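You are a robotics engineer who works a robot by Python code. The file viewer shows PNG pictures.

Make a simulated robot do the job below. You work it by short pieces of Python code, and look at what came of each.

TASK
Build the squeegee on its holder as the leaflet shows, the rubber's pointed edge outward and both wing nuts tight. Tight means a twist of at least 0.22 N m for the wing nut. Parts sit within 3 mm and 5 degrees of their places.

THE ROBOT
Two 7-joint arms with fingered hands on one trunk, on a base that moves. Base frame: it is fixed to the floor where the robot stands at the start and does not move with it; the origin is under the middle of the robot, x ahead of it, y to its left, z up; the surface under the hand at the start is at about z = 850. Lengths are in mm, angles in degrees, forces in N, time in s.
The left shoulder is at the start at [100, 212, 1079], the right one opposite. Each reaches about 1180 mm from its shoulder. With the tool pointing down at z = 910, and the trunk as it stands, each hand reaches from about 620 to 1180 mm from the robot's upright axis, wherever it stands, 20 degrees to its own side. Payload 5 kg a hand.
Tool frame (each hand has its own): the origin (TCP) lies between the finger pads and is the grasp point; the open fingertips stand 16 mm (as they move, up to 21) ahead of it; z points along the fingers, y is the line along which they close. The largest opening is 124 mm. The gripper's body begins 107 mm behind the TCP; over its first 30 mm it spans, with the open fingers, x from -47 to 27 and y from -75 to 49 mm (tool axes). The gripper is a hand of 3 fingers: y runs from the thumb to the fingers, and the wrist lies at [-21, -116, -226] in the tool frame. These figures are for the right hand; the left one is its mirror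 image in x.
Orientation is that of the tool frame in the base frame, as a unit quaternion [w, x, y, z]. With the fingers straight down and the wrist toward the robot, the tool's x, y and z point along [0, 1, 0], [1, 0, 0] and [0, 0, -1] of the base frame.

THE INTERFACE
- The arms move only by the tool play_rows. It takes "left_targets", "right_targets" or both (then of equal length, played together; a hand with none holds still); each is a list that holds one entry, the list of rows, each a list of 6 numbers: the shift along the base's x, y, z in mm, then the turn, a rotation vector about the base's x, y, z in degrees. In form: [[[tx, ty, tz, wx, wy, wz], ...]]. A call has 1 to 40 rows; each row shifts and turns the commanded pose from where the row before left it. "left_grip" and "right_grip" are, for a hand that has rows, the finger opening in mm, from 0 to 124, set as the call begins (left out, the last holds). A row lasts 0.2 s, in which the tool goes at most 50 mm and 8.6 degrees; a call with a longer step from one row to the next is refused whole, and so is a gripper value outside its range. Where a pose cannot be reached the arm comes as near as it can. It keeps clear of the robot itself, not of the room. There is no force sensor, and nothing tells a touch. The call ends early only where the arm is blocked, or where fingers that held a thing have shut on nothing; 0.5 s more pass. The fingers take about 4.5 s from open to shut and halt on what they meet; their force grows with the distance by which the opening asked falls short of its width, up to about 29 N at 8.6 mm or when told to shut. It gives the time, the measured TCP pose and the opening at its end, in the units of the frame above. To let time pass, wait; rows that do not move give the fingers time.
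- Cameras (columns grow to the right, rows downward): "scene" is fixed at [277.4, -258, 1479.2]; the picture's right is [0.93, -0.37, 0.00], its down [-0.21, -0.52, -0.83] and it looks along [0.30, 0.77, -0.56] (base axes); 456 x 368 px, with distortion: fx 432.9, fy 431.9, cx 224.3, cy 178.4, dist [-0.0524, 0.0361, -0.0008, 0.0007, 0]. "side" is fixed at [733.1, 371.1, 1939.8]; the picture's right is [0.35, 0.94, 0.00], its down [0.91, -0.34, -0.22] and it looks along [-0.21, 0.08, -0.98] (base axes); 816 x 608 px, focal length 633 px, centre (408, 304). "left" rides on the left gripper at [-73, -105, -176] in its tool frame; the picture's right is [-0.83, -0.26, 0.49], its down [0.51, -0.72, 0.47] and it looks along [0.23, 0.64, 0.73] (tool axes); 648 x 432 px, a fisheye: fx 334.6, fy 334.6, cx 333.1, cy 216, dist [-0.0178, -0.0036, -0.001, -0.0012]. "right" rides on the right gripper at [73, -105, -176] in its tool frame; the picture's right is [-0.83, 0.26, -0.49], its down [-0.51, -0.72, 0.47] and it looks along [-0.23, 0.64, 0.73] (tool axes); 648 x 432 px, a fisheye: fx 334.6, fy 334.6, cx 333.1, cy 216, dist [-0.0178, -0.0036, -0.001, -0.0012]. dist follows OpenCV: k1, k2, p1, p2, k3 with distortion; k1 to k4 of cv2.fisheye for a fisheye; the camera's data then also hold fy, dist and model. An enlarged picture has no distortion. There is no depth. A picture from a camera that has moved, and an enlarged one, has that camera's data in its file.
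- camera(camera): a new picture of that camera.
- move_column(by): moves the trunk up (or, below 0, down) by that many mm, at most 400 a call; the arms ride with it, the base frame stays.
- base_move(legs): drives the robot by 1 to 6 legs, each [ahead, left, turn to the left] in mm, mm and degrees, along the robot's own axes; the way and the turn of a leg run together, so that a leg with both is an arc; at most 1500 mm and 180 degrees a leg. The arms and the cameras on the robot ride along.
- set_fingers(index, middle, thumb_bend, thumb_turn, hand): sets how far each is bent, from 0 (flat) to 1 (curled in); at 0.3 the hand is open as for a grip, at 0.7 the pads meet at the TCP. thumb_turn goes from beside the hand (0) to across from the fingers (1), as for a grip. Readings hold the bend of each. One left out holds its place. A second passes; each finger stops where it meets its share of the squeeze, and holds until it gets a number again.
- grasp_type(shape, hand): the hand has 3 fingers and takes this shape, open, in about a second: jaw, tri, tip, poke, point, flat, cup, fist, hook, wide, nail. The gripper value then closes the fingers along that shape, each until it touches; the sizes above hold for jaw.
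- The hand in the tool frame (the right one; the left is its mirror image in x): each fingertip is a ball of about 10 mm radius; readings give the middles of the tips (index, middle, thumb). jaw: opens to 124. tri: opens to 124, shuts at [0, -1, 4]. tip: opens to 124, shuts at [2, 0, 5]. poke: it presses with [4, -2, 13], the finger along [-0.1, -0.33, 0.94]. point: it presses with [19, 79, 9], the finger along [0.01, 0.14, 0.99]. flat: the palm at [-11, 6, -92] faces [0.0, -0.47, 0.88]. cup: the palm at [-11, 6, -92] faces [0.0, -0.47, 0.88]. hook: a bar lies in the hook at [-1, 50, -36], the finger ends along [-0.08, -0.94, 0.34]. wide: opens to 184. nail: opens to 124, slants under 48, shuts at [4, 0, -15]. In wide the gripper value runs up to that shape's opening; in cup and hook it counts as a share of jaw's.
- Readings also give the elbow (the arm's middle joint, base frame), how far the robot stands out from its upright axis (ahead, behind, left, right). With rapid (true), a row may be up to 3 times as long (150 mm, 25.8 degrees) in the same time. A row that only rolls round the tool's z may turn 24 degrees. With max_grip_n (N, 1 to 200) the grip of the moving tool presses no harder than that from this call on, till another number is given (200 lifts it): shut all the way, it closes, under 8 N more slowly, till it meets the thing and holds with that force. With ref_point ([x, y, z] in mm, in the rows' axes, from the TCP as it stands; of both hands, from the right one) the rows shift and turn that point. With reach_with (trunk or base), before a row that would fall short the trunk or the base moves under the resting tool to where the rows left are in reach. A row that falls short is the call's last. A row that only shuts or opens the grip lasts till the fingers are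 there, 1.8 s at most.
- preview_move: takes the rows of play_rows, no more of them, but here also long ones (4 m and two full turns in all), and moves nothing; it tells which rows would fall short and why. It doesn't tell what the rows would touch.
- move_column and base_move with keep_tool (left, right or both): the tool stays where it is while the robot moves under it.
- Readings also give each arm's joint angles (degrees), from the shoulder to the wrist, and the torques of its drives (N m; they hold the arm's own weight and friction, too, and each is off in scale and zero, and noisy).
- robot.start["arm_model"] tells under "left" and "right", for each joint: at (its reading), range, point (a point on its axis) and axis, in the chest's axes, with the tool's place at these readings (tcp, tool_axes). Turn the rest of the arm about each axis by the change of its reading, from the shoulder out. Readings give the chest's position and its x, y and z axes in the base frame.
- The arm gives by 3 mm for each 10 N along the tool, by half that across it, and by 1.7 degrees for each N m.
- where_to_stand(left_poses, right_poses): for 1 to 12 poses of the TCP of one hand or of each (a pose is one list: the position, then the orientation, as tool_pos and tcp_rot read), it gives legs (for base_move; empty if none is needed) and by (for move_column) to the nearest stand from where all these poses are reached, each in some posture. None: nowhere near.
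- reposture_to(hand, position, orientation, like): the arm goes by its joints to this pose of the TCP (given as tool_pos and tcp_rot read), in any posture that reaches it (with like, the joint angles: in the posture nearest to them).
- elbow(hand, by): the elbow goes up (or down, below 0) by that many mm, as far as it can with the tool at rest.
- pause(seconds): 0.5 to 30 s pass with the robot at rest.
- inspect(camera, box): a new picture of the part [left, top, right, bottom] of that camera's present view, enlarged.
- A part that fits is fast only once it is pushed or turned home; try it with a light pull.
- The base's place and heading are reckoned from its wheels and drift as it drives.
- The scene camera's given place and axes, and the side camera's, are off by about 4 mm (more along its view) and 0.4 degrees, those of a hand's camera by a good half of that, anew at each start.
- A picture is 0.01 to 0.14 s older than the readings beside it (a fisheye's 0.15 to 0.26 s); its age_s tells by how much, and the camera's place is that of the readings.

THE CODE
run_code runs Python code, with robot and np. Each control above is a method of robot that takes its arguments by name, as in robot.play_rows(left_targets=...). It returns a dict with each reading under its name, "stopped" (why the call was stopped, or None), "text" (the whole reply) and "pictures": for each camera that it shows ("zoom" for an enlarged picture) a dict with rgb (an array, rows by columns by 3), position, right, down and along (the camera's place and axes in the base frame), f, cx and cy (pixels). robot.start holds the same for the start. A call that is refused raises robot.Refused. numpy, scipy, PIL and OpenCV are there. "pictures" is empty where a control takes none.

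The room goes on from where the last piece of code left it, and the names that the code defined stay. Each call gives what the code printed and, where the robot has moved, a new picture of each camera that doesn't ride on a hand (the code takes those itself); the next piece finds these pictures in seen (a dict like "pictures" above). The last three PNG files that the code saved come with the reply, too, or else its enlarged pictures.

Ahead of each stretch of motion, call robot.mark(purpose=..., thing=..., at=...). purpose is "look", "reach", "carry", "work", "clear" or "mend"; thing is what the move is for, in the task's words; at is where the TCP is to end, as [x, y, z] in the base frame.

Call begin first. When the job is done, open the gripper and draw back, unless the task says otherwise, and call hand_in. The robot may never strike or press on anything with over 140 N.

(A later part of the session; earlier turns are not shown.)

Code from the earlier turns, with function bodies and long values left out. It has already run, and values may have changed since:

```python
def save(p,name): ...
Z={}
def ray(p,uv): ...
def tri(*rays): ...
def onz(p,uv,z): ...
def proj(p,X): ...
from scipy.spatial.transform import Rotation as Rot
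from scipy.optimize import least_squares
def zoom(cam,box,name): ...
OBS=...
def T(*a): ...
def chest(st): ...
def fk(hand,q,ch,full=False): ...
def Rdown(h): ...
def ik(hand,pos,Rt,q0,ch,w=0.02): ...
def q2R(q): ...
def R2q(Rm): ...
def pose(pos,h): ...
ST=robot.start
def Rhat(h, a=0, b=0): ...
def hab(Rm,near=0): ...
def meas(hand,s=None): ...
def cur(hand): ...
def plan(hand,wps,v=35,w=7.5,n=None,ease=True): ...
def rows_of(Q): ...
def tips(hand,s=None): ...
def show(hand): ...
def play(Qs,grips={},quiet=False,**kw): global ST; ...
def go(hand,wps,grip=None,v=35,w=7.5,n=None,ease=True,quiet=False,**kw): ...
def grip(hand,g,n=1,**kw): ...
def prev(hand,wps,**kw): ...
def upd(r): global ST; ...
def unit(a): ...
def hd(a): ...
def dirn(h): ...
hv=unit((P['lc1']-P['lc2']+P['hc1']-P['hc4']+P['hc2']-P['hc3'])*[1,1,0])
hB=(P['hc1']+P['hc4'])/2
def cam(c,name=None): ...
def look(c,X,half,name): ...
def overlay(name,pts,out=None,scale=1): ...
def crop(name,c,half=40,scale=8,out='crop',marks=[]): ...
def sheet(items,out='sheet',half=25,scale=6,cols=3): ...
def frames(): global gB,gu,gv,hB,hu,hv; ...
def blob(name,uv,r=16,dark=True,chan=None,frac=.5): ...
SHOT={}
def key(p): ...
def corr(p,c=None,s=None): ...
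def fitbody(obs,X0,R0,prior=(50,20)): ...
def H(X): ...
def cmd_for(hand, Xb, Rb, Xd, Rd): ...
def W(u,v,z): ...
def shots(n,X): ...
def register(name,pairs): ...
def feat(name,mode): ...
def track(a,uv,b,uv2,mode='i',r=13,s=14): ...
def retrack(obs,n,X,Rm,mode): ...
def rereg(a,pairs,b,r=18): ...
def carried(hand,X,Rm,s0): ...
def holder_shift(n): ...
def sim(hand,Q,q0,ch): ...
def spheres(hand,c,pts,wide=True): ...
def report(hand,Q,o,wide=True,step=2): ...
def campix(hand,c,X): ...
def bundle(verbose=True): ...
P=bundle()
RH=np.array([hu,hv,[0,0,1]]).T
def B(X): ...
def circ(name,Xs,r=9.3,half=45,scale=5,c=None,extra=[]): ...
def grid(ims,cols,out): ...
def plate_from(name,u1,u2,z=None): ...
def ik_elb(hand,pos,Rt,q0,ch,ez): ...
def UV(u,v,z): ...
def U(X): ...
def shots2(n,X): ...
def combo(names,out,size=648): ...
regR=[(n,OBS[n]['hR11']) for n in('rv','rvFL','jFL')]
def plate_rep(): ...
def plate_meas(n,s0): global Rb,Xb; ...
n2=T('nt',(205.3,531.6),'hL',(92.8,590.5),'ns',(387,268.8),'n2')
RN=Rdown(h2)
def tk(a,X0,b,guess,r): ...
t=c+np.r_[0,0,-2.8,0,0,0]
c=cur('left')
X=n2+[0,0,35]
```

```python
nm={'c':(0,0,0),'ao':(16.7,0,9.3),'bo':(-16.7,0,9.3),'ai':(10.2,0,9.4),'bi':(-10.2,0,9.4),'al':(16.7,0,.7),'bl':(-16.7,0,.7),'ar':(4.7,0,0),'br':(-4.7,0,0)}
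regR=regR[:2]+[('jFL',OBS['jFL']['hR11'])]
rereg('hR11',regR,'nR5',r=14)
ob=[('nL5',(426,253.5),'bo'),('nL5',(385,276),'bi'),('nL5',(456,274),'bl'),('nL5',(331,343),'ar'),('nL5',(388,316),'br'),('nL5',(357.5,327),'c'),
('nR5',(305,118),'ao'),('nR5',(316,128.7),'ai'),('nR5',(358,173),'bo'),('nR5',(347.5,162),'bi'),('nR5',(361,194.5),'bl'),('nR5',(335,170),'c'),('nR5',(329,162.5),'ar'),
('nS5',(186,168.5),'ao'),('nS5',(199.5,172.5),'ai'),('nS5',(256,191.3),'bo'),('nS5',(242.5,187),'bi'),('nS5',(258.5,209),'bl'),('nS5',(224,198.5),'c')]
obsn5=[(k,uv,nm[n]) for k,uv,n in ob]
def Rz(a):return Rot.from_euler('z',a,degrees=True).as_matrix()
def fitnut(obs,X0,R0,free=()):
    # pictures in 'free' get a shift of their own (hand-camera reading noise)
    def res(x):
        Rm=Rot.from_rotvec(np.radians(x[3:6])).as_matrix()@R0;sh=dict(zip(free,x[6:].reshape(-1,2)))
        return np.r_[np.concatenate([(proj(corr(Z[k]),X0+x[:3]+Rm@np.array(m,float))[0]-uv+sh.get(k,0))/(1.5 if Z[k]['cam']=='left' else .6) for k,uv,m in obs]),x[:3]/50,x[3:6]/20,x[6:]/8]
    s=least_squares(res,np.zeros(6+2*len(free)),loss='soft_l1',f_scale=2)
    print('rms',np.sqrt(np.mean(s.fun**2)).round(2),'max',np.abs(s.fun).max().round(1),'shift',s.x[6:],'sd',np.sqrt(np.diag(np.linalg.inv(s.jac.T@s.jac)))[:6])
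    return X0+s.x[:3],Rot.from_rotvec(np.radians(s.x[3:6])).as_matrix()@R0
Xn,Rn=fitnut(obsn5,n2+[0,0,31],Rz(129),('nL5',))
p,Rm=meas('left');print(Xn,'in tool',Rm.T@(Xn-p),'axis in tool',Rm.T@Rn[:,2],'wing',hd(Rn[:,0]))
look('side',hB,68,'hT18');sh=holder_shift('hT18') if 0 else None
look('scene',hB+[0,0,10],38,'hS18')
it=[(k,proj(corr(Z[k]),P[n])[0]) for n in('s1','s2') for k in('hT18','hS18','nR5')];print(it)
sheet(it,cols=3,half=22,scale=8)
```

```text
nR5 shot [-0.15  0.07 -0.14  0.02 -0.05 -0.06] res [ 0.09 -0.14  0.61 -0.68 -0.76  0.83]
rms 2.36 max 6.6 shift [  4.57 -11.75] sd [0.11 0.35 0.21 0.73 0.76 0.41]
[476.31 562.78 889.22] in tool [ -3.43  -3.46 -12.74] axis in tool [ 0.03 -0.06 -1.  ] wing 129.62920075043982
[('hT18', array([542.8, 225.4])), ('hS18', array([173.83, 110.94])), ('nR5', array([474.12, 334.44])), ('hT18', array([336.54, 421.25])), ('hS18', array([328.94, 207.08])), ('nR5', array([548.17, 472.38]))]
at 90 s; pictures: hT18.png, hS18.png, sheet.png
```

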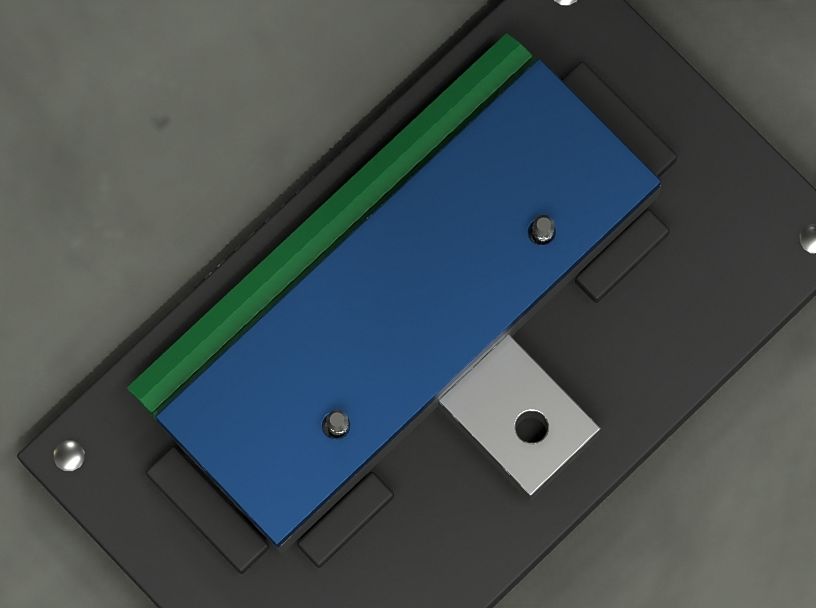

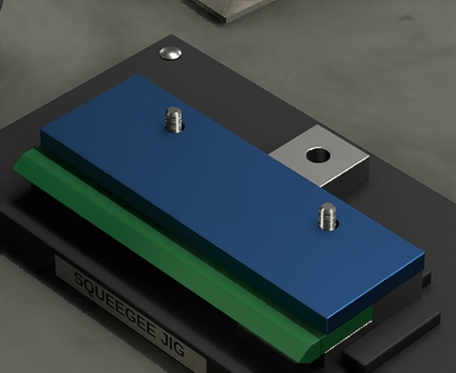

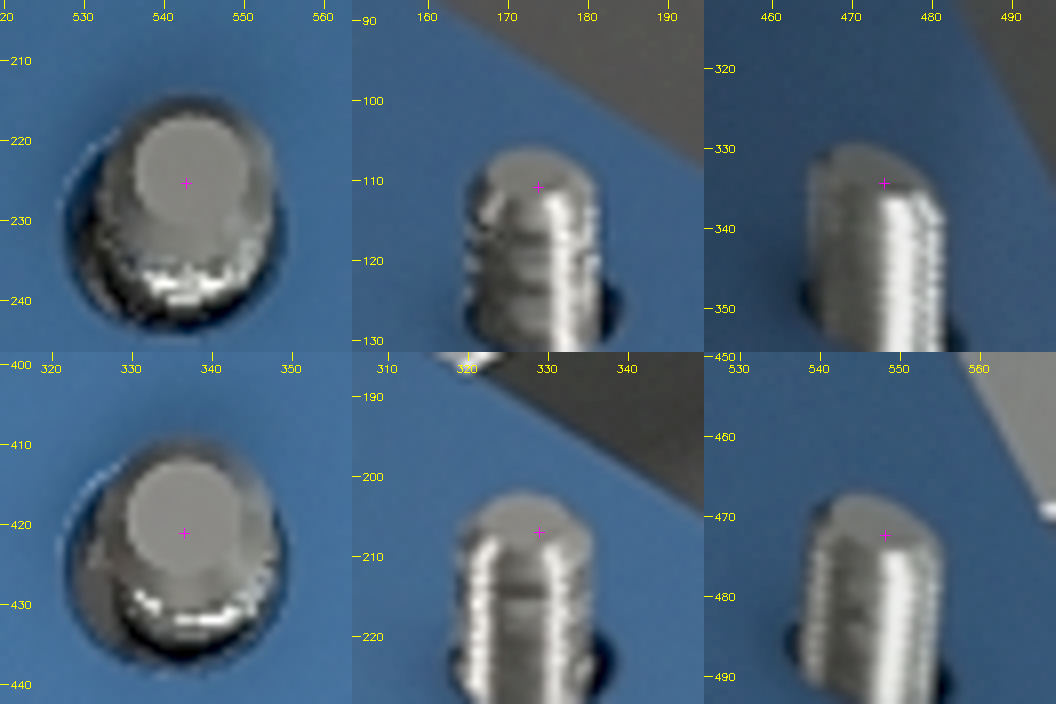

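```python
S1=T('hT18',(543.4,223.5),'hS18',(173,109),'nR5',(472.5,332.7),'s1');S2=T('hT18',(336.4,418.8),'hS18',(327,205),'nR5',(546.7,470.6),'s2')
ob0=[('nt',(233.5,480.5),'ao'),('hL',(67.5,620.5),'ao'),('ns',(354,239.5),'ao'),('nt',(182.5,568),'bo'),('hL',(102,546),'bo'),('ns',(418.5,262.5),'bo'),('nt',(223.5,497),'ai'),('hL',(74,605),'ai'),('ns',(365.5,243.5),'ai'),('nt',(192.5,550),'bi'),('hL',(96,560),'bi'),('ns',(406,258.5),'bi'),('nt',(180,574.5),'bl'),('ns',(419.5,279),'bl'),('nt',(205.3,531.6),'c'),('hL',(92.8,590.5),'c'),('ns',(387,268.8),'c'),('nt',(213,519.5),'ar'),('nt',(198,544),'br')]
def mk(m):return {'c':(0,0,0),'ao':(m[0],0,m[1]),'bo':(-m[0],0,m[1]),'ai':(m[2],0,m[1]),'bi':(-m[2],0,m[1]),'al':(m[0],0,m[3]),'bl':(-m[0],0,m[3]),'ar':(m[4],0,0),'br':(-m[4],0,0)}
def res(x):
    M=mk(x[:5]);r=[]
    for k,uv,n in ob0:r+=list(proj(corr(Z[k]),n2+x[5:8]+Rz(129+x[8])@np.array(M[n]))[0]-uv)
    Rm=Rot.from_rotvec(np.radians(x[12:15])).as_matrix()@Rz(129)
    for k,uv,n in ob:r+=list((proj(corr(Z[k]),Xn+x[9:12]+Rm@np.array(M[n]))[0]-uv+{'nL5':x[15:17],'nR5':x[17:19]}.get(k,0))/(2 if k=='nL5' else 1))
    return np.r_[r,x[15:17]/10,x[17:19]/1]
s=least_squares(res,np.r_[16.7,9.3,10.2,.7,4.7,np.zeros(14)]);print(s.x);print(s.fun)
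nm=mk(s.x[:5]);Xn=Xn+s.x[9:12];Rn=Rot.from_rotvec(np.radians(s.x[12:15])).as_matrix()@Rz(129)
p,Rm=meas('left');print(Xn,'in tool',Rm.T@(Xn-p),'axis in tool',np.degrees(Rm.T@Rn[:,2])[:2])
obsn5=[(k,uv,nm[n]) for k,uv,n in ob]
for S in(S2,S1):
    Qt=np.array([[S[0],S[1],890,h,0,0] for h in list(range(40,121,20))+list(range(100,-201,-20))],float)
    o=sim('left',Qt,ST['left_joint angles'],chest(ST));report('left',Qt,o,wide=False,step=2)
```

```text
s1 [535.1  471.04 895.63] [0.06, 0.25, 0.29]
s2 [566.79 397.58 895.74] [0.05, 0.23, 0.2]
[16.7   9.6  10.21  0.82  4.73  0.1   0.   -0.07  0.04  0.45  1.23  0.36
  2.2  -3.53  0.61 11.53 -6.2  -2.17  2.87]
[ 0.27 -0.29  0.52 -0.14 -0.32 -0.45 -0.31 -0.49  0.99  0.77  0.29 -0.6
  0.29  0.11  0.91  0.88  0.71 -0.05 -0.24  0.46  0.27  0.9   0.   -1.09
  0.17  0.24  0.42 -0.35  0.33  0.38  0.34  0.08  0.42 -0.14 -0.14  0.24
  0.39  0.24  0.08  0.19  0.24 -0.07 -0.06 -0.13 -0.08  0.24 -0.86 -1.01
  0.45  0.91  1.03 -0.47  0.12 -0.54 -0.02 -0.74  0.36 -0.39  0.11  0.02
  0.89 -0.32 -0.32 -0.42 -0.04  0.53 -0.01  0.91  0.27  0.49 -0.04  0.32
  0.1   0.3  -0.38  0.92  1.15 -0.62 -2.17  2.87]
[476.76 564.   889.59] in tool [ -2.81  -2.31 -13.1 ] axis in tool [ 0.89 -3.94]
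0 [567. 398. 890.  40.] q [-30.  96.  71. 139.  59. -94.  94.] e 0.0 elb [ 185.  683. 1102.] leaf 130 0
2 [567. 398. 890.  80.] q [ -32.  109.   72.  133.   71. -115.  136.] e 0.0 elb [ 277.  654. 1136.] leaf 121 0
4 [567. 398. 890. 120.] q [  -7.  125.   37.  122.  101. -105.  172.] e 0.1 elb [ 323.  589. 1272.] leaf 136 0
6 [567. 398. 890.  80.] q [ -0. 119.  34. 133.  79. -99. 140.] e 0.0 elb [ 272.  622. 1257.] leaf 121 0
8 [567. 398. 890.  40.] q [  9. 102.  29. 139.  61. -87.  98.] e 0.0 elb [ 181.  676. 1164.] leaf 130 0
10 [567. 398. 890.   0.] q [ 12.  83.  34. 136.  67. -74.  44.] e 0.0 elb [ 110.  688. 1028.] leaf 157 0
12 [567. 398. 890. -40.] q [ 15.  81.  33. 126.  95. -66.  -8.] e 0.0 elb [ 108.  687. 1016.] leaf 156 2
14 [567. 398. 890. -80.] q [  8.  96.  30. 115. 126. -68. -59.] e 0.0 elb [ 159.  686. 1120.] leaf 115 7
16 [ 567.  398.  890. -120.] q [ -5. 109.  36. 106. 139. -83. -99.] e 0.0 elb [ 241.  656. 1192.] leaf 91 7
18 [ 567.  398.  890. -160.] q [ -11.  119.   40.  105.  135.  -98. -129.] e 0.0 elb [ 305.  620. 1225.] leaf 96 8
20 [ 567.  398.  890. -200.] q [ -13.  123.   42.  111.  120. -106. -158.] e 0.0 elb [ 333.  597. 1243.] leaf 156 8
0 [535. 471. 890.  40.] q [-26.  84.  70. 139.  57. -92.  81.] e 0.0 elb [  92.  691. 1060.] leaf 67 0
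2 [535. 471. 890.  80.] q [ -28.   97.   69.  135.   65. -114.  124.] e 0.0 elb [ 189.  682. 1105.] leaf 72 0
4 [535. 471. 890. 120.] q [  -8.  110.   42.  124.   91. -115.  166.] e 0.0 elb [ 251.  652. 1194.] leaf 96 0
6 [535. 471. 890.  80.] q [  -1.  100.   40.  135.   68. -109.  127.] e 0.0 elb [ 187.  679. 1144.] leaf 72 0
8 [535. 471. 890.  40.] q [  1.  82.  45. 139.  56. -95.  79.] e 0.0 elb [  97.  689. 1029.] leaf 67 0
10 [535. 471. 890.   0.] q [  2.  71.  51. 134.  70. -78.  29.] e 0.0 elb [ 46. 673. 960.] leaf 88 0
12 [535. 471. 890. -40.] q [  6.  72.  47. 123.  97. -76. -19.] e 0.0 elb [ 60. 675. 962.] leaf 117 2
14 [535. 471. 890. -80.] q [  8.  84.  38. 112. 121. -82. -61.] e 0.0 elb [ 111.  689. 1038.] leaf 89 2
16 [ 535.  471.  890. -120.] q [  -1.  100.   36.  105.  133.  -93. -100.] e 0.0 elb [ 185.  679. 1141.] leaf 60 7
18 [ 535.  471.  890. -160.] q [  -7.  110.   38.  105.  129. -105. -132.] e 0.0 elb [ 246.  654. 1190.] leaf 67 8
20 [ 535.  471.  890. -200.] q [  -8.  114.   39.  112.  113. -112. -163.] e 0.0 elb [ 269.  641. 1209.] leaf 89 8
at 90 s; pictures: none, as the robot has not moved
```

```python
HUB=9.3
wing=hd(Rn[:,0])
c=cmd_for('left',Xn,Rn,S2+[0,0,HUB+5],Rz(wing));print(c)
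c0=cur('left');s0=ST
robot.mark(purpose='carry',thing='wing nut',at=[float(c[0]),float(c[1]),float(c[2]-6)])
go('left',[[c0[0]+8,c0[1]-18,903,*(c0[3:]*.7+c[3:]*.3)],[c[0]-6,c[1]+14,908,*c[3:]],c],v=26)
def nshots(n,X):look('left',X,70,'nL%d'%n);look('right',X,54,'nR%d'%n);look('scene',X,38,'nS%d'%n)
def nview(n,X,marks=[],out='sheet'):
    ims=[]
    for k,h,s in(('nL',140,2),('nR',56,5),('nS',56,5)):
        k=k+str(n);p=corr(Z[k]);ims.append(crop(k,proj(p,X)[0],h,s,None,[proj(p,m)[0] for m in marks]))
    grid(ims,3,out)
nshots(6,S2+[0,0,10])
Xp,Rp=carried('left',Xn,Rn,s0);print((Xp-S2)@RH,np.degrees(Rp[:,2]@RH)[:2])
nview(6,S2+[0,0,10],[S2]+[Xp+Rp@np.array(m) for m in nm.values()])
```

```text
[567.11 399.04 897.25  41.71   4.1    0.69]
left t 92.3 meas [565.9 400.8 895.6] [41.82  4.12  0.79] cmd [567.11 399.04 897.25  41.71   4.1    0.69] gap 9.0 stopped None
  tips [[-6.2, 13.5, -14.4], [13.6, -3.9, -64.7], [-3.2, -17.6, -15.7]] bend [0.74, 0.97, 0.5, 1.0]
  q [-23.3, 97.4, 66.5, 137.0, 64.4, -94.8, 93.2] tau [17.61, 14.13, 14.45, -0.78, -1.28, 0.48, 0.22] elbow [192.4, 679.2, 1112.5] chest [84.4, -0.3, 1089.8]
[ 0.12  0.03 13.06] [0.14 0.15]
at 92 s; pictures: scene, side, nR6.png, nS6.png, sheet.png
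```

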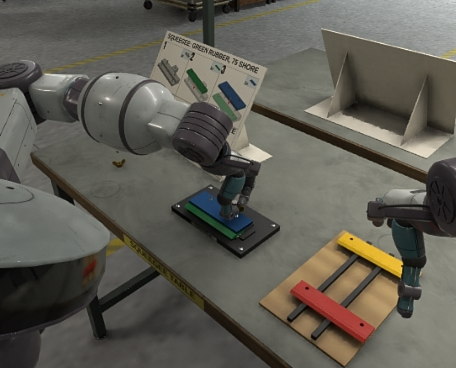

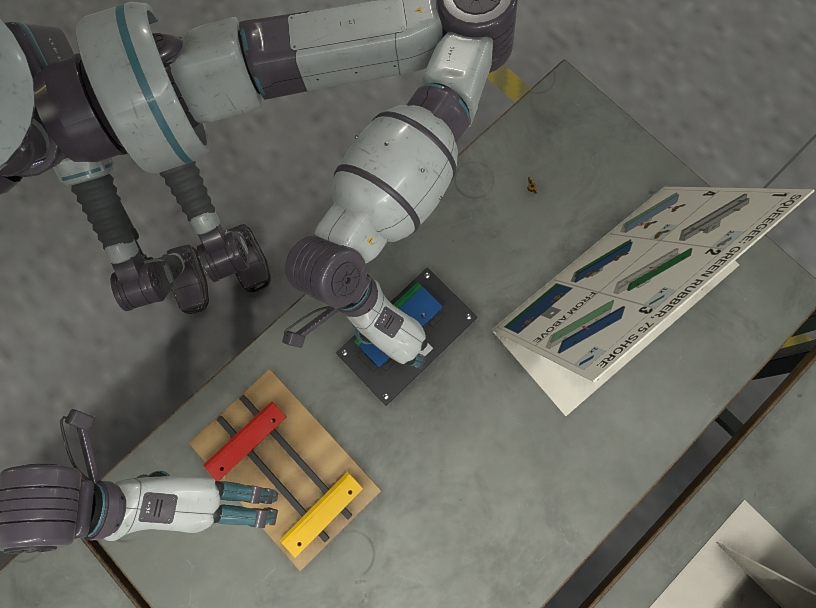

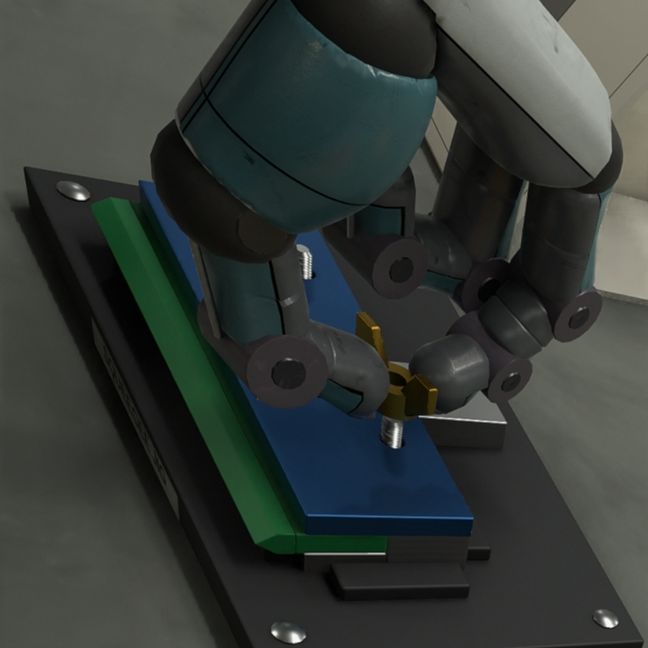

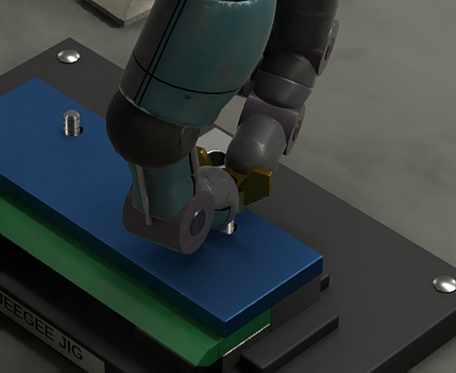

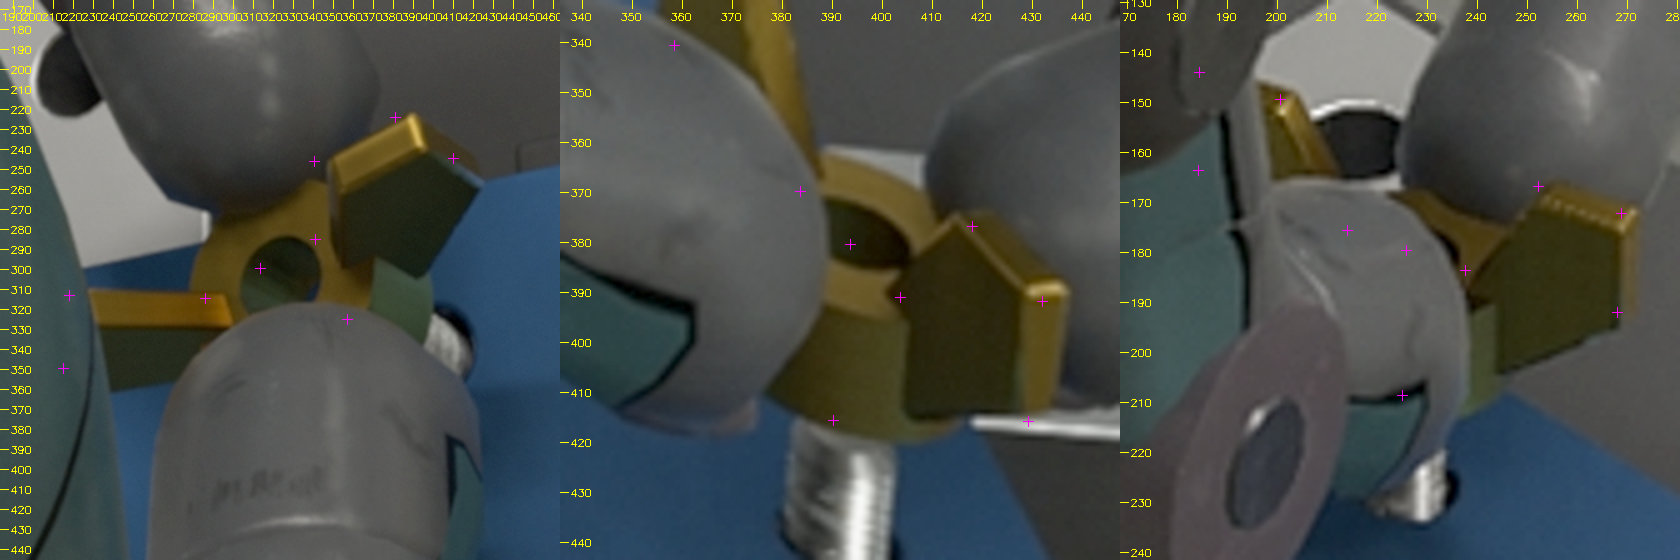

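```python
pc={'pFL':[('hT18',(540,59)),('hS18',(40,128)),('nR5',(342,278))],'pBL':[('hT18',(661,183)),('hS18',(137,75)),('nR5',(478,301))],'pBR':[('hT18',(276,545)),('hS18',(426,254)),('nR5',(612,552))],'pFR':[('hT18',(157,419)),('hS18',(328,319)),('nR5',(477,548))]}
for n,o in pc.items():P[n]=T(*[x for kv in o for x in kv],n)
P['hh2']=T('hT18',(531.5,426.5),'hS18',(318,155),'nR5',(597,451),'hh')
sheet([kv for o in pc.values() for kv in o],cols=6,half=14,scale=8)
look('left',S2+[0,0,0]-hv*25,130,'wL6')
names=['pFR','pBR','hh2','rvFR','jFR','pFL'];overlay('wL6',[P[n] for n in names]);print(dict(zip(names,proj(corr(Z['wL6']),[P[n] for n in names]).round(0).tolist())))
print(dict(zip(names,proj(corr(Z['nR6']),[P[n] for n in names]).round(0).tolist())))
```

```text
pFL [488.31 488.04 887.64] [0.04, 0.21, 0.2]
pBL [533.88 507.4  887.58] [0.45, 0.44, 0.45]
pBR [592.77 369.8  887.51] [0.11, 0.32, 0.35]
pFR [547.5  350.75 887.59] [0.45, 0.31, 0.53]
hh [585.09 448.99 875.67] [0.06, 0.21, 0.21]
{'pFR': [351.0, 412.0], 'pBR': [333.0, 248.0], 'hh2': [152.0, 240.0], 'rvFR': [466.0, 461.0], 'jFR': [517.0, 500.0], 'pFL': [-38.0, 456.0]}
{'pFR': [306.0, 514.0], 'pBR': [471.0, 518.0], 'hh2': [452.0, 391.0], 'rvFR': [286.0, 630.0], 'jFR': [260.0, 665.0], 'pFL': [137.0, 178.0]}
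at 92 s; pictures: sheet.png, wL6.png
```

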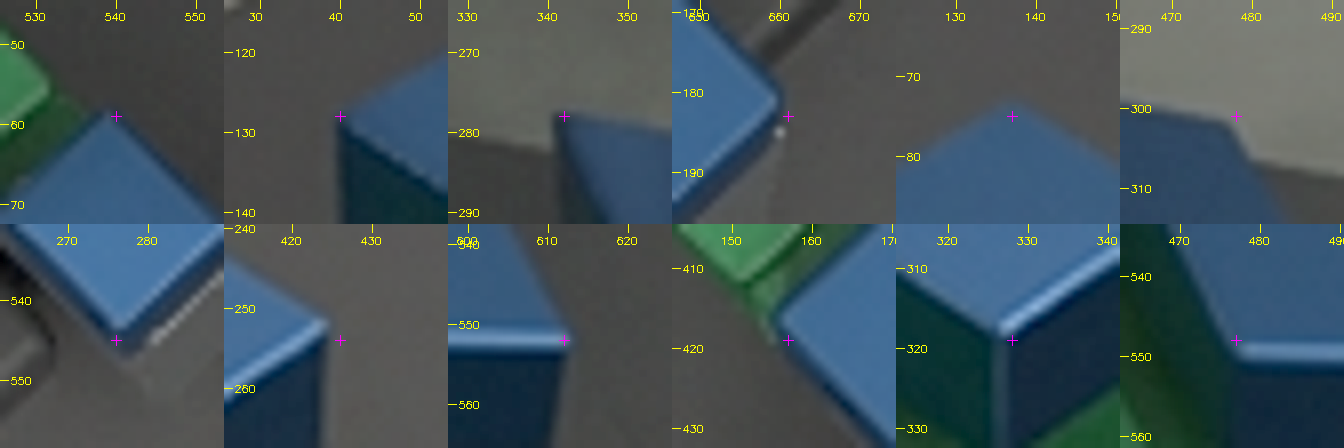

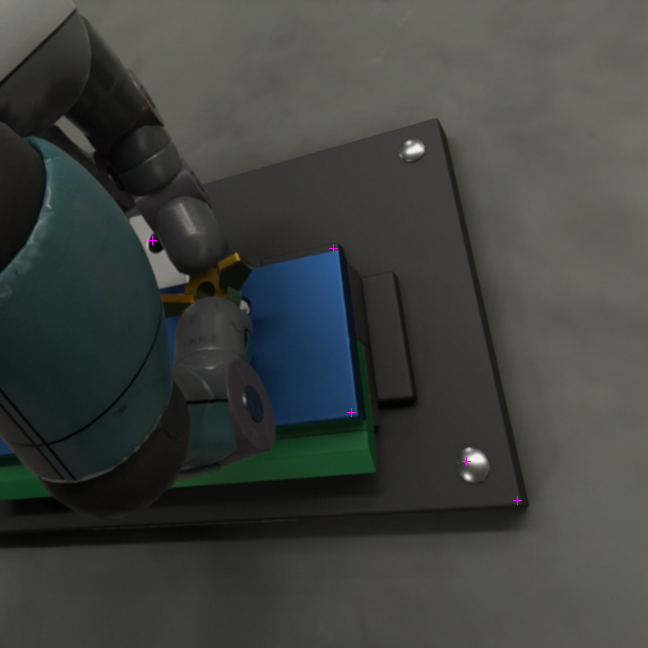

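```python
pc={'pFL':[('hT18',(539,58)),('hS18',(39.7,128)),('nR5',(341,277.3))],'pBL':[('hT18',(660.5,181)),('hS18',(137,72.7)),('nR5',(477,302))],'pBR':[('hT18',(276,543.8)),('hS18',(424.7,252)),('nR5',(613,552.5))],'pFR':[('hT18',(155,416.5)),('hS18',(326.5,318.5)),('nR5',(477.3,549.7))]}
for n,o in pc.items():P[n]=T(*[x for kv in o for x in kv],n)
P['rvBR']=P['rv']+P['rvFR']-P['rvFL']
rl=[('pFR',(357.5,416)),('pBR',(338,250)),('rvFR',(473,465)),('rvBR',(412,150.5))]
sheet([('wL6',uv) for n,uv in rl],cols=4,half=20,scale=7,out='s2')
def register(name,pairs,sig=(1.2,.2)):
    p=Z[name]
    def res(s):return np.r_[((proj(corr(p,None,s),[P[n] for n,uv in pairs])-np.array([uv for n,uv in pairs]))/.6).ravel(),s[:3]/sig[0],s[3:]/sig[1]]
    s=least_squares(res,np.zeros(6),loss='soft_l1',f_scale=2);SHOT[key(p)]=s.x;print(name,'shot',s.x,'res',s.fun[:-6]*.6)
register('wL6',rl)
regP=[(n,dict(pc[n])['nR5']) for n in('pFL','pBR','pFR')]
rereg('nR5',regP[1:],'nR6',r=12)
ob=[('nL6',(392,231.5),'bo'),('nL6',(351,253.5),'bi'),('nL6',(422,252),'bl'),('nL6',(297,321),'ar'),('nL6',(354,293.5),'br'),('nL6',(323.5,304.5),'c'),
('nR6',(432.8,389),'bo'),('nR6',(418.5,374.5),'bi'),('nR6',(430,413),'bl'),('nR6',(394.5,378.5),'c'),('nR6',(384.5,367),'ar'),
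('nS6',(201.5,149),'ai'),('nS6',(270.5,172.8),'bo'),('nS6',(254,167.5),'bi'),('nS6',(270,193),'bl')]
obsn6=[(k,uv,nm[n]) for k,uv,n in ob]
Xn,Rn=fitnut(obsn6,Xp,Rp)
def nutrep(S):print('bottom rel stud top (u,v,z)',(Xn-Rn[:,2]*HUB-S)@RH,'lean u,v',np.degrees(Rn[:,2]@RH)[:2],'wing',hd(Rn[:,0]))
nutrep(S2)
nview(6,S2+[0,0,10],[S2,S2-[0,0,8.1]]+[Xn+Rn@np.array(m) for m in nm.values()])
```

```text
pFL [488.05 487.81 887.91] [0.02, 0.19, 0.2]
pBL [533.64 507.37 887.86] [0.16, 0.38, 0.38]
pBR [592.71 370.   887.79] [0.12, 0.2, 0.27]
pFR [547.09 350.51 887.63] [0.11, 0.25, 0.21]
wL6 shot [-1.01 -0.11 -0.27  0.18 -0.29 -0.14] res [ 0.55  0.33  0.48  0.24 -0.62  0.03 -0.59 -0.89]
nR6 shot [-0.22 -0.15 -0.04  0.06 -0.04 -0.03] res [-0.09 -0.13  0.07  0.11]
rms 1.9 max 5.1 shift [] sd [0.08 0.23 0.24 0.84 0.78 0.54]
bottom rel stud top (u,v,z) [-0.7  -0.71  5.78] lean u,v [-0.56 -0.34] wing 129.40845892166953
at 92 s; pictures: s2.png, sheet.png
```

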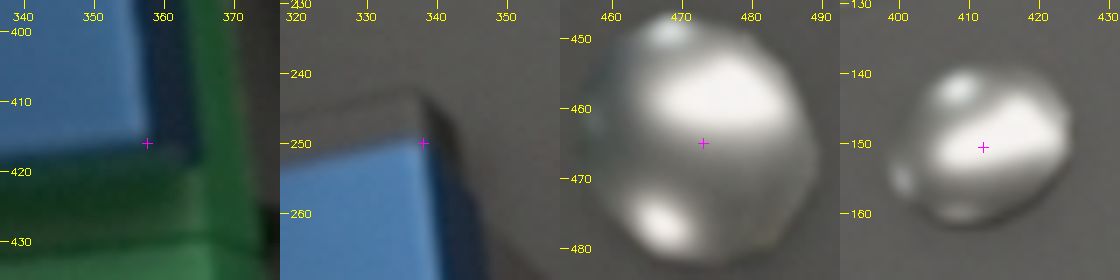

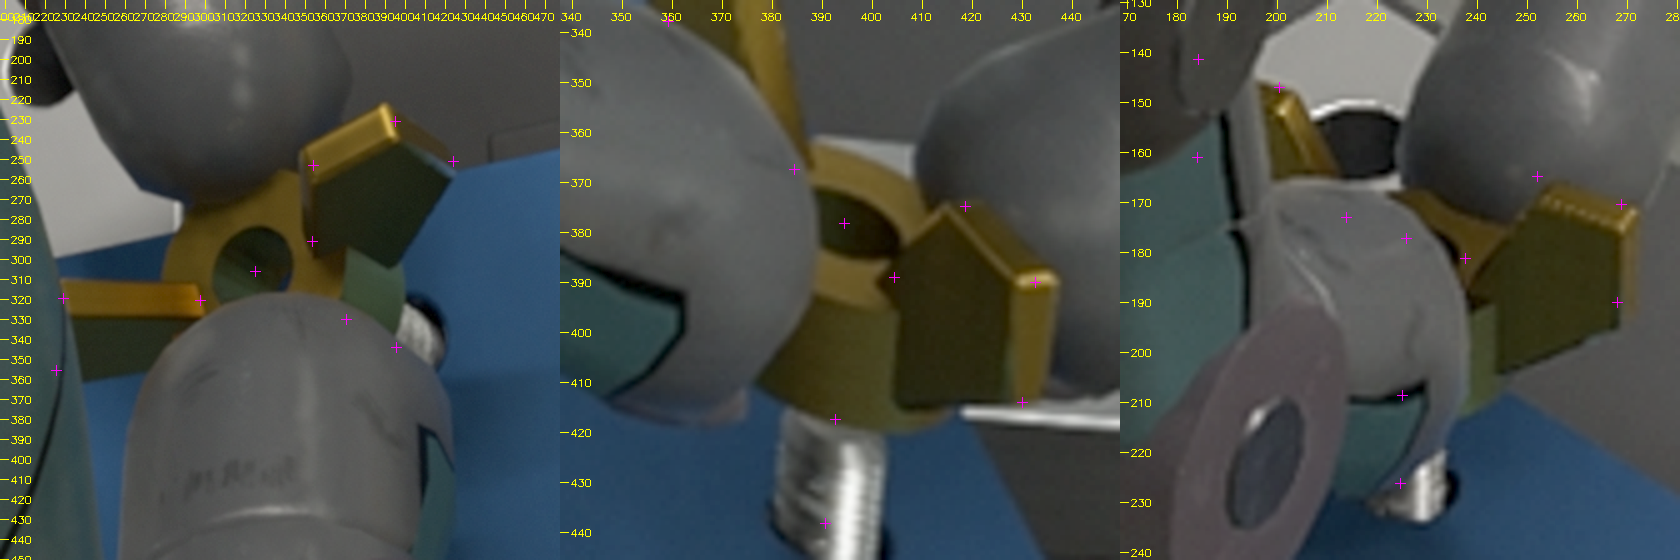

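```python
print([(k,Z[k]['age_s']) for k in('nL6','nR6','nS6','wL6')])
upd(robot.pause(seconds=0.5));show('left')
rl=[('pFR',(357.8,415.3)),('pBR',(337.7,249)),('rvFR',(472.5,464.7)),('rvBR',(411.6,150.5))]
def featy(name):
    im=np.asarray(Z[name]['rgb']).astype(np.float32);return im
def nutmeas(n,S,obs,X,Rm,wl='wL6',rl=rl):
    global Xn,Rn
    nshots(n,S+[0,0,10]);look('left',S-hv*25,130,'wL%d'%n)
    rereg(wl,rl,'wL%d'%n,r=20);rereg('nR5',regP[1:],'nR%d'%n,r=12)
    o=[]
    for k,uv,m in obs:
        k2=k[:2]+str(n);r=22 if k[1]=='L' else 8
        o.append((k2,track(k,uv,k2,proj(corr(Z[k2]),X+Rm@np.array(m))[0],'b',r,16 if k[1]=='L' else 7),m))
    Xn,Rn=fitnut(o,X,Rm);nutrep(S)
    nview(n,S+[0,0,10],[S,S-[0,0,8.1]]+[Xn+Rn@np.array(m) for m in nm.values()]);return o
o7=nutmeas(7,S2,obsn6,Xn,Rn)
```

```text
[('nL6', 0.179), ('nR6', 0.181), ('nS6', 0.034), ('wL6', 0.179)]
left t 92.8 meas [565.8 400.7 895.5] [41.82  4.08  0.69] cmd [567.11 399.04 897.25  41.71   4.1    0.69] gap 9.0 stopped None
  tips [[-6.2, 13.5, -14.4], [13.6, -3.9, -64.7], [-3.2, -17.6, -15.7]] bend [0.74, 0.97, 0.5, 1.0]
  q [-23.3, 97.3, 66.5, 137.0, 64.4, -94.8, 93.2] tau [18.68, 13.48, 15.03, -1.01, -1.21, 0.44, 0.19] elbow [192.4, 679.2, 1112.5] chest [84.4, -0.3, 1089.8]
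wL7 shot [-0.19  0.16  0.12  0.18 -0.12 -0.19] res [ 0.17  0.38  0.5   0.83 -0.36 -0.34 -0.33 -1.11]
nR7 shot [-0.18 -0.11 -0.19  0.06 -0.04 -0.03] res [ 0.01 -0.13 -0.03  0.11]
rms 0.76 max 2.4 shift [] sd [0.08 0.18 0.18 0.71 0.72 0.51]
bottom rel stud top (u,v,z) [-0.55 -1.47  4.26] lean u,v [-0.49  0.51] wing 129.36388887370921
at 93 s; pictures: scene, side, nS7.png, wL7.png, sheet.png
```

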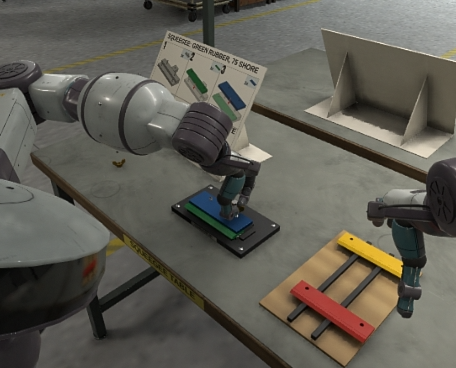

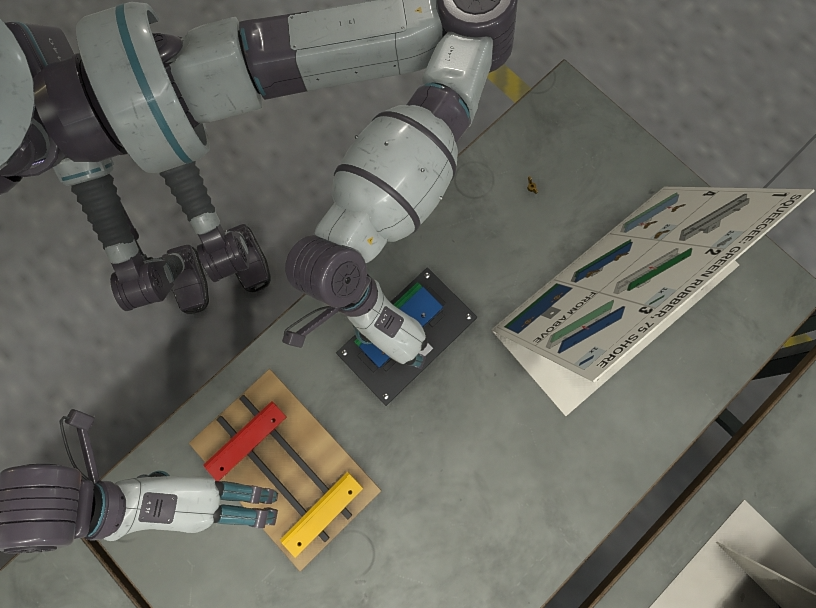

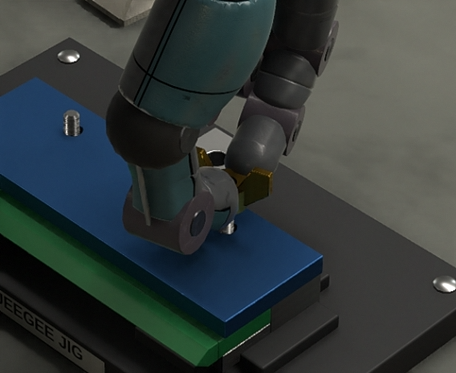

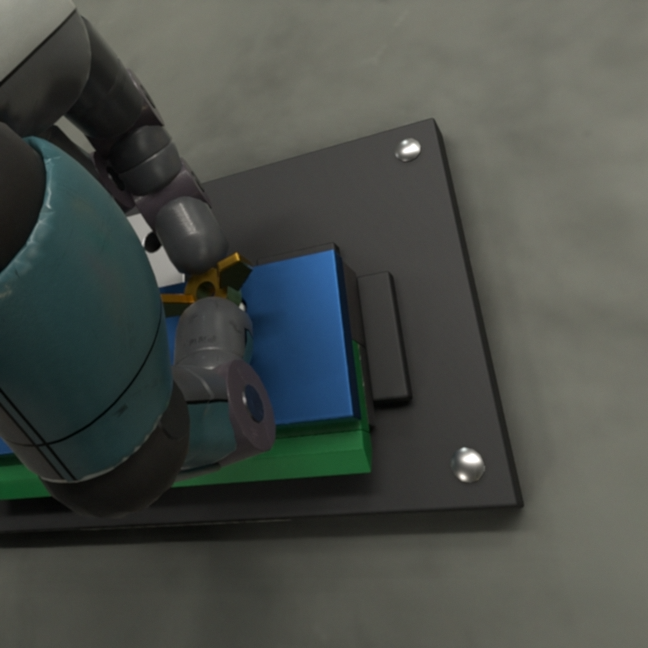

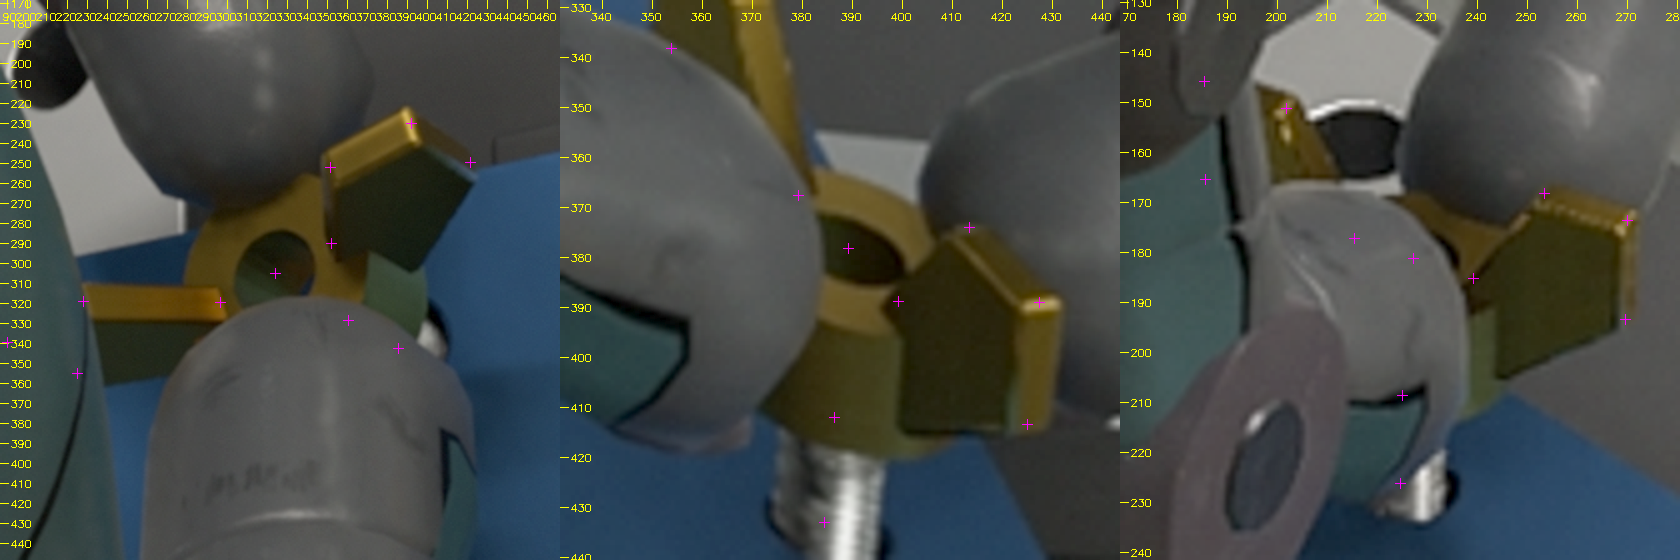

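```python
def nudge(hand,d,dr=(0,0,0),n=2,hold=2,**kw):
    c=cur(hand);D=np.r_[RH@np.array(d,float),dr]
    return play({hand:np.array([c+D*s for s in list(np.linspace(0,1,n+1))+[1]*hold])},**kw)
s0=ST
nudge('left',[0.55,1.45,-3.2])
Xp=Xn+RH@[0.55,1.45,-3.2]
o8=nutmeas(8,S2,obsn6,Xp,Rn)
```

```text
left t 93.7 meas [566.1 401.3 893.3] [41.82  4.08  0.69] cmd [567.04 400.58 894.05  41.71   4.1    0.69] gap 9.0 stopped None
  tips [[-6.2, 13.5, -14.4], [13.6, -3.9, -64.7], [-3.2, -17.6, -15.7]] bend [0.74, 0.97, 0.5, 1.0]
  q [-23.5, 97.2, 66.3, 136.9, 64.1, -94.5, 93.1] tau [18.29, 13.23, 14.89, -0.47, -1.25, 0.42, 0.29] elbow [189.3, 684.2, 1110.2] chest [84.4, -0.3, 1089.8]
wL8 shot [-1.08  0.95 -0.07  0.14 -0.17 -0.1 ] res [ 0.03  0.44  0.66  0.94 -0.42 -0.32 -0.29 -1.36]
nR8 shot [-0.25 -0.27  0.03  0.07 -0.04 -0.02] res [-0.17 -0.1   0.14  0.07]
weak nL6 (323.5, 304.5) 0.811797022819519
rms 0.8 max 2.4 shift [] sd [0.08 0.18 0.19 0.71 0.7  0.5 ]
bottom rel stud top (u,v,z) [ 0.42 -0.59  1.71] lean u,v [-0.35  0.58] wing 129.23951173072518
at 94 s; pictures: scene, side, nS8.png, wL8.png, sheet.png
```

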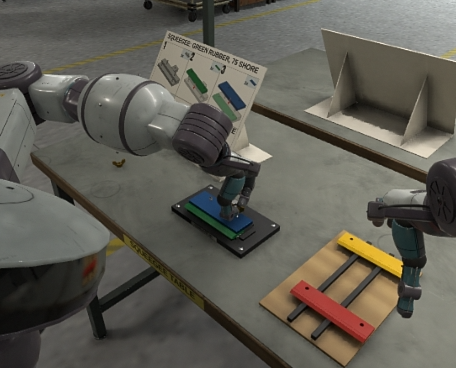

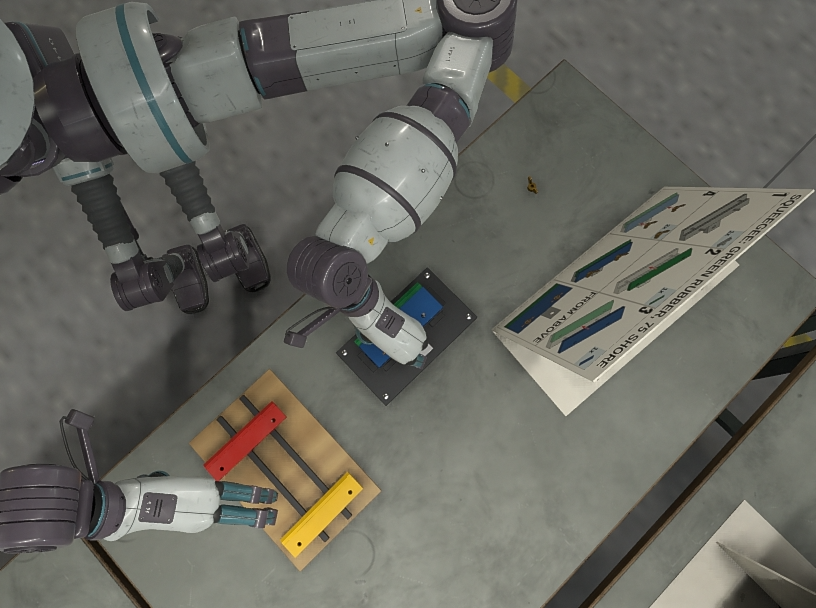

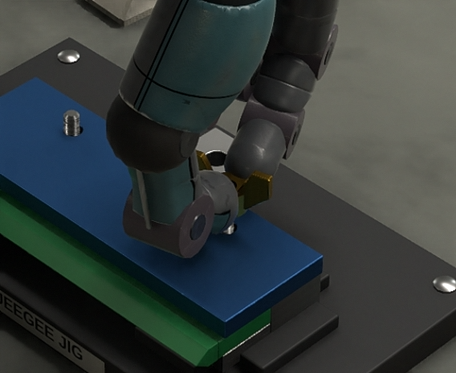

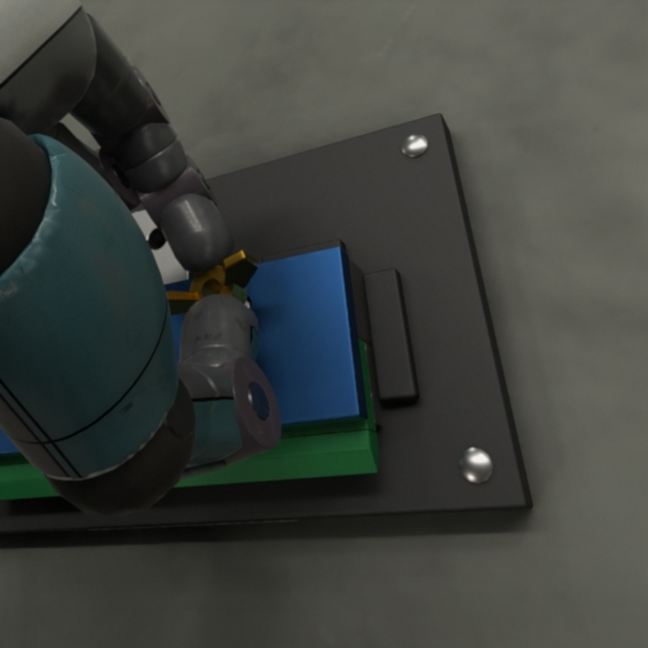

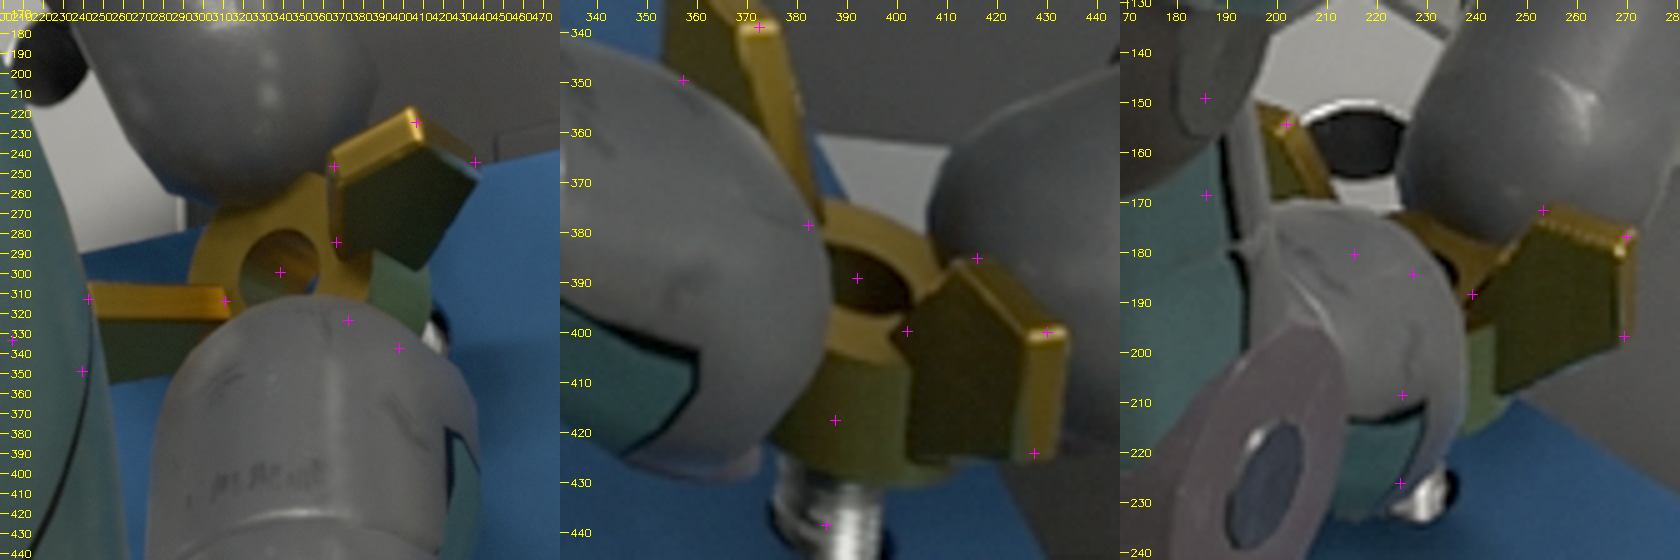

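```python
NT=Rhat(*cur('left')[3:]).T@(Xn-cur('left')[:3]);print('nut in commanded tool frame',NT,' measured',meas('left')[1].T@(Xn-meas('left')[0]))
nudge('left',[-0.3,0.5,-3.6],n=3)
o9=nutmeas(9,S2,obsn6,Xn+RH@[-0.3,0.5,-3],Rn)
```

```text
nut in commanded tool frame [ -2.51  -2.9  -12.55]  measured [ -3.65  -2.73 -13.33]
left t 94.8 meas [566.7 401.9 890.1] [41.82  4.08  0.69] cmd [566.56 400.92 890.45  41.71   4.1    0.69] gap 8.9 stopped None
  tips [[-6.2, 13.5, -14.4], [13.6, -3.9, -64.7], [-3.2, -17.6, -15.7]] bend [0.74, 0.97, 0.5, 1.0]
  q [-23.6, 97.1, 66.0, 136.9, 63.6, -94.2, 93.1] tau [18.07, 12.75, 14.79, -0.41, -1.06, 0.31, 0.19] elbow [186.0, 682.2, 1112.2] chest [84.3, -0.4, 1089.8]
wL9 shot [-0.35  0.65 -0.78  0.14 -0.09 -0.14] res [ 0.05  0.38  0.61  0.75 -0.32 -0.19 -0.34 -1.36]
nR9 shot [-0.25 -0.26  0.02  0.07 -0.04 -0.02] res [-0.16 -0.11  0.13  0.08]
rms 0.79 max 2.8 shift [] sd [0.08 0.18 0.19 0.72 0.72 0.52]
bottom rel stud top (u,v,z) [ 0.92  0.04 -1.09] lean u,v [1.16 2.46] wing 129.64795130482992
at 95 s; pictures: scene, side, nS9.png, wL9.png, sheet.png
```

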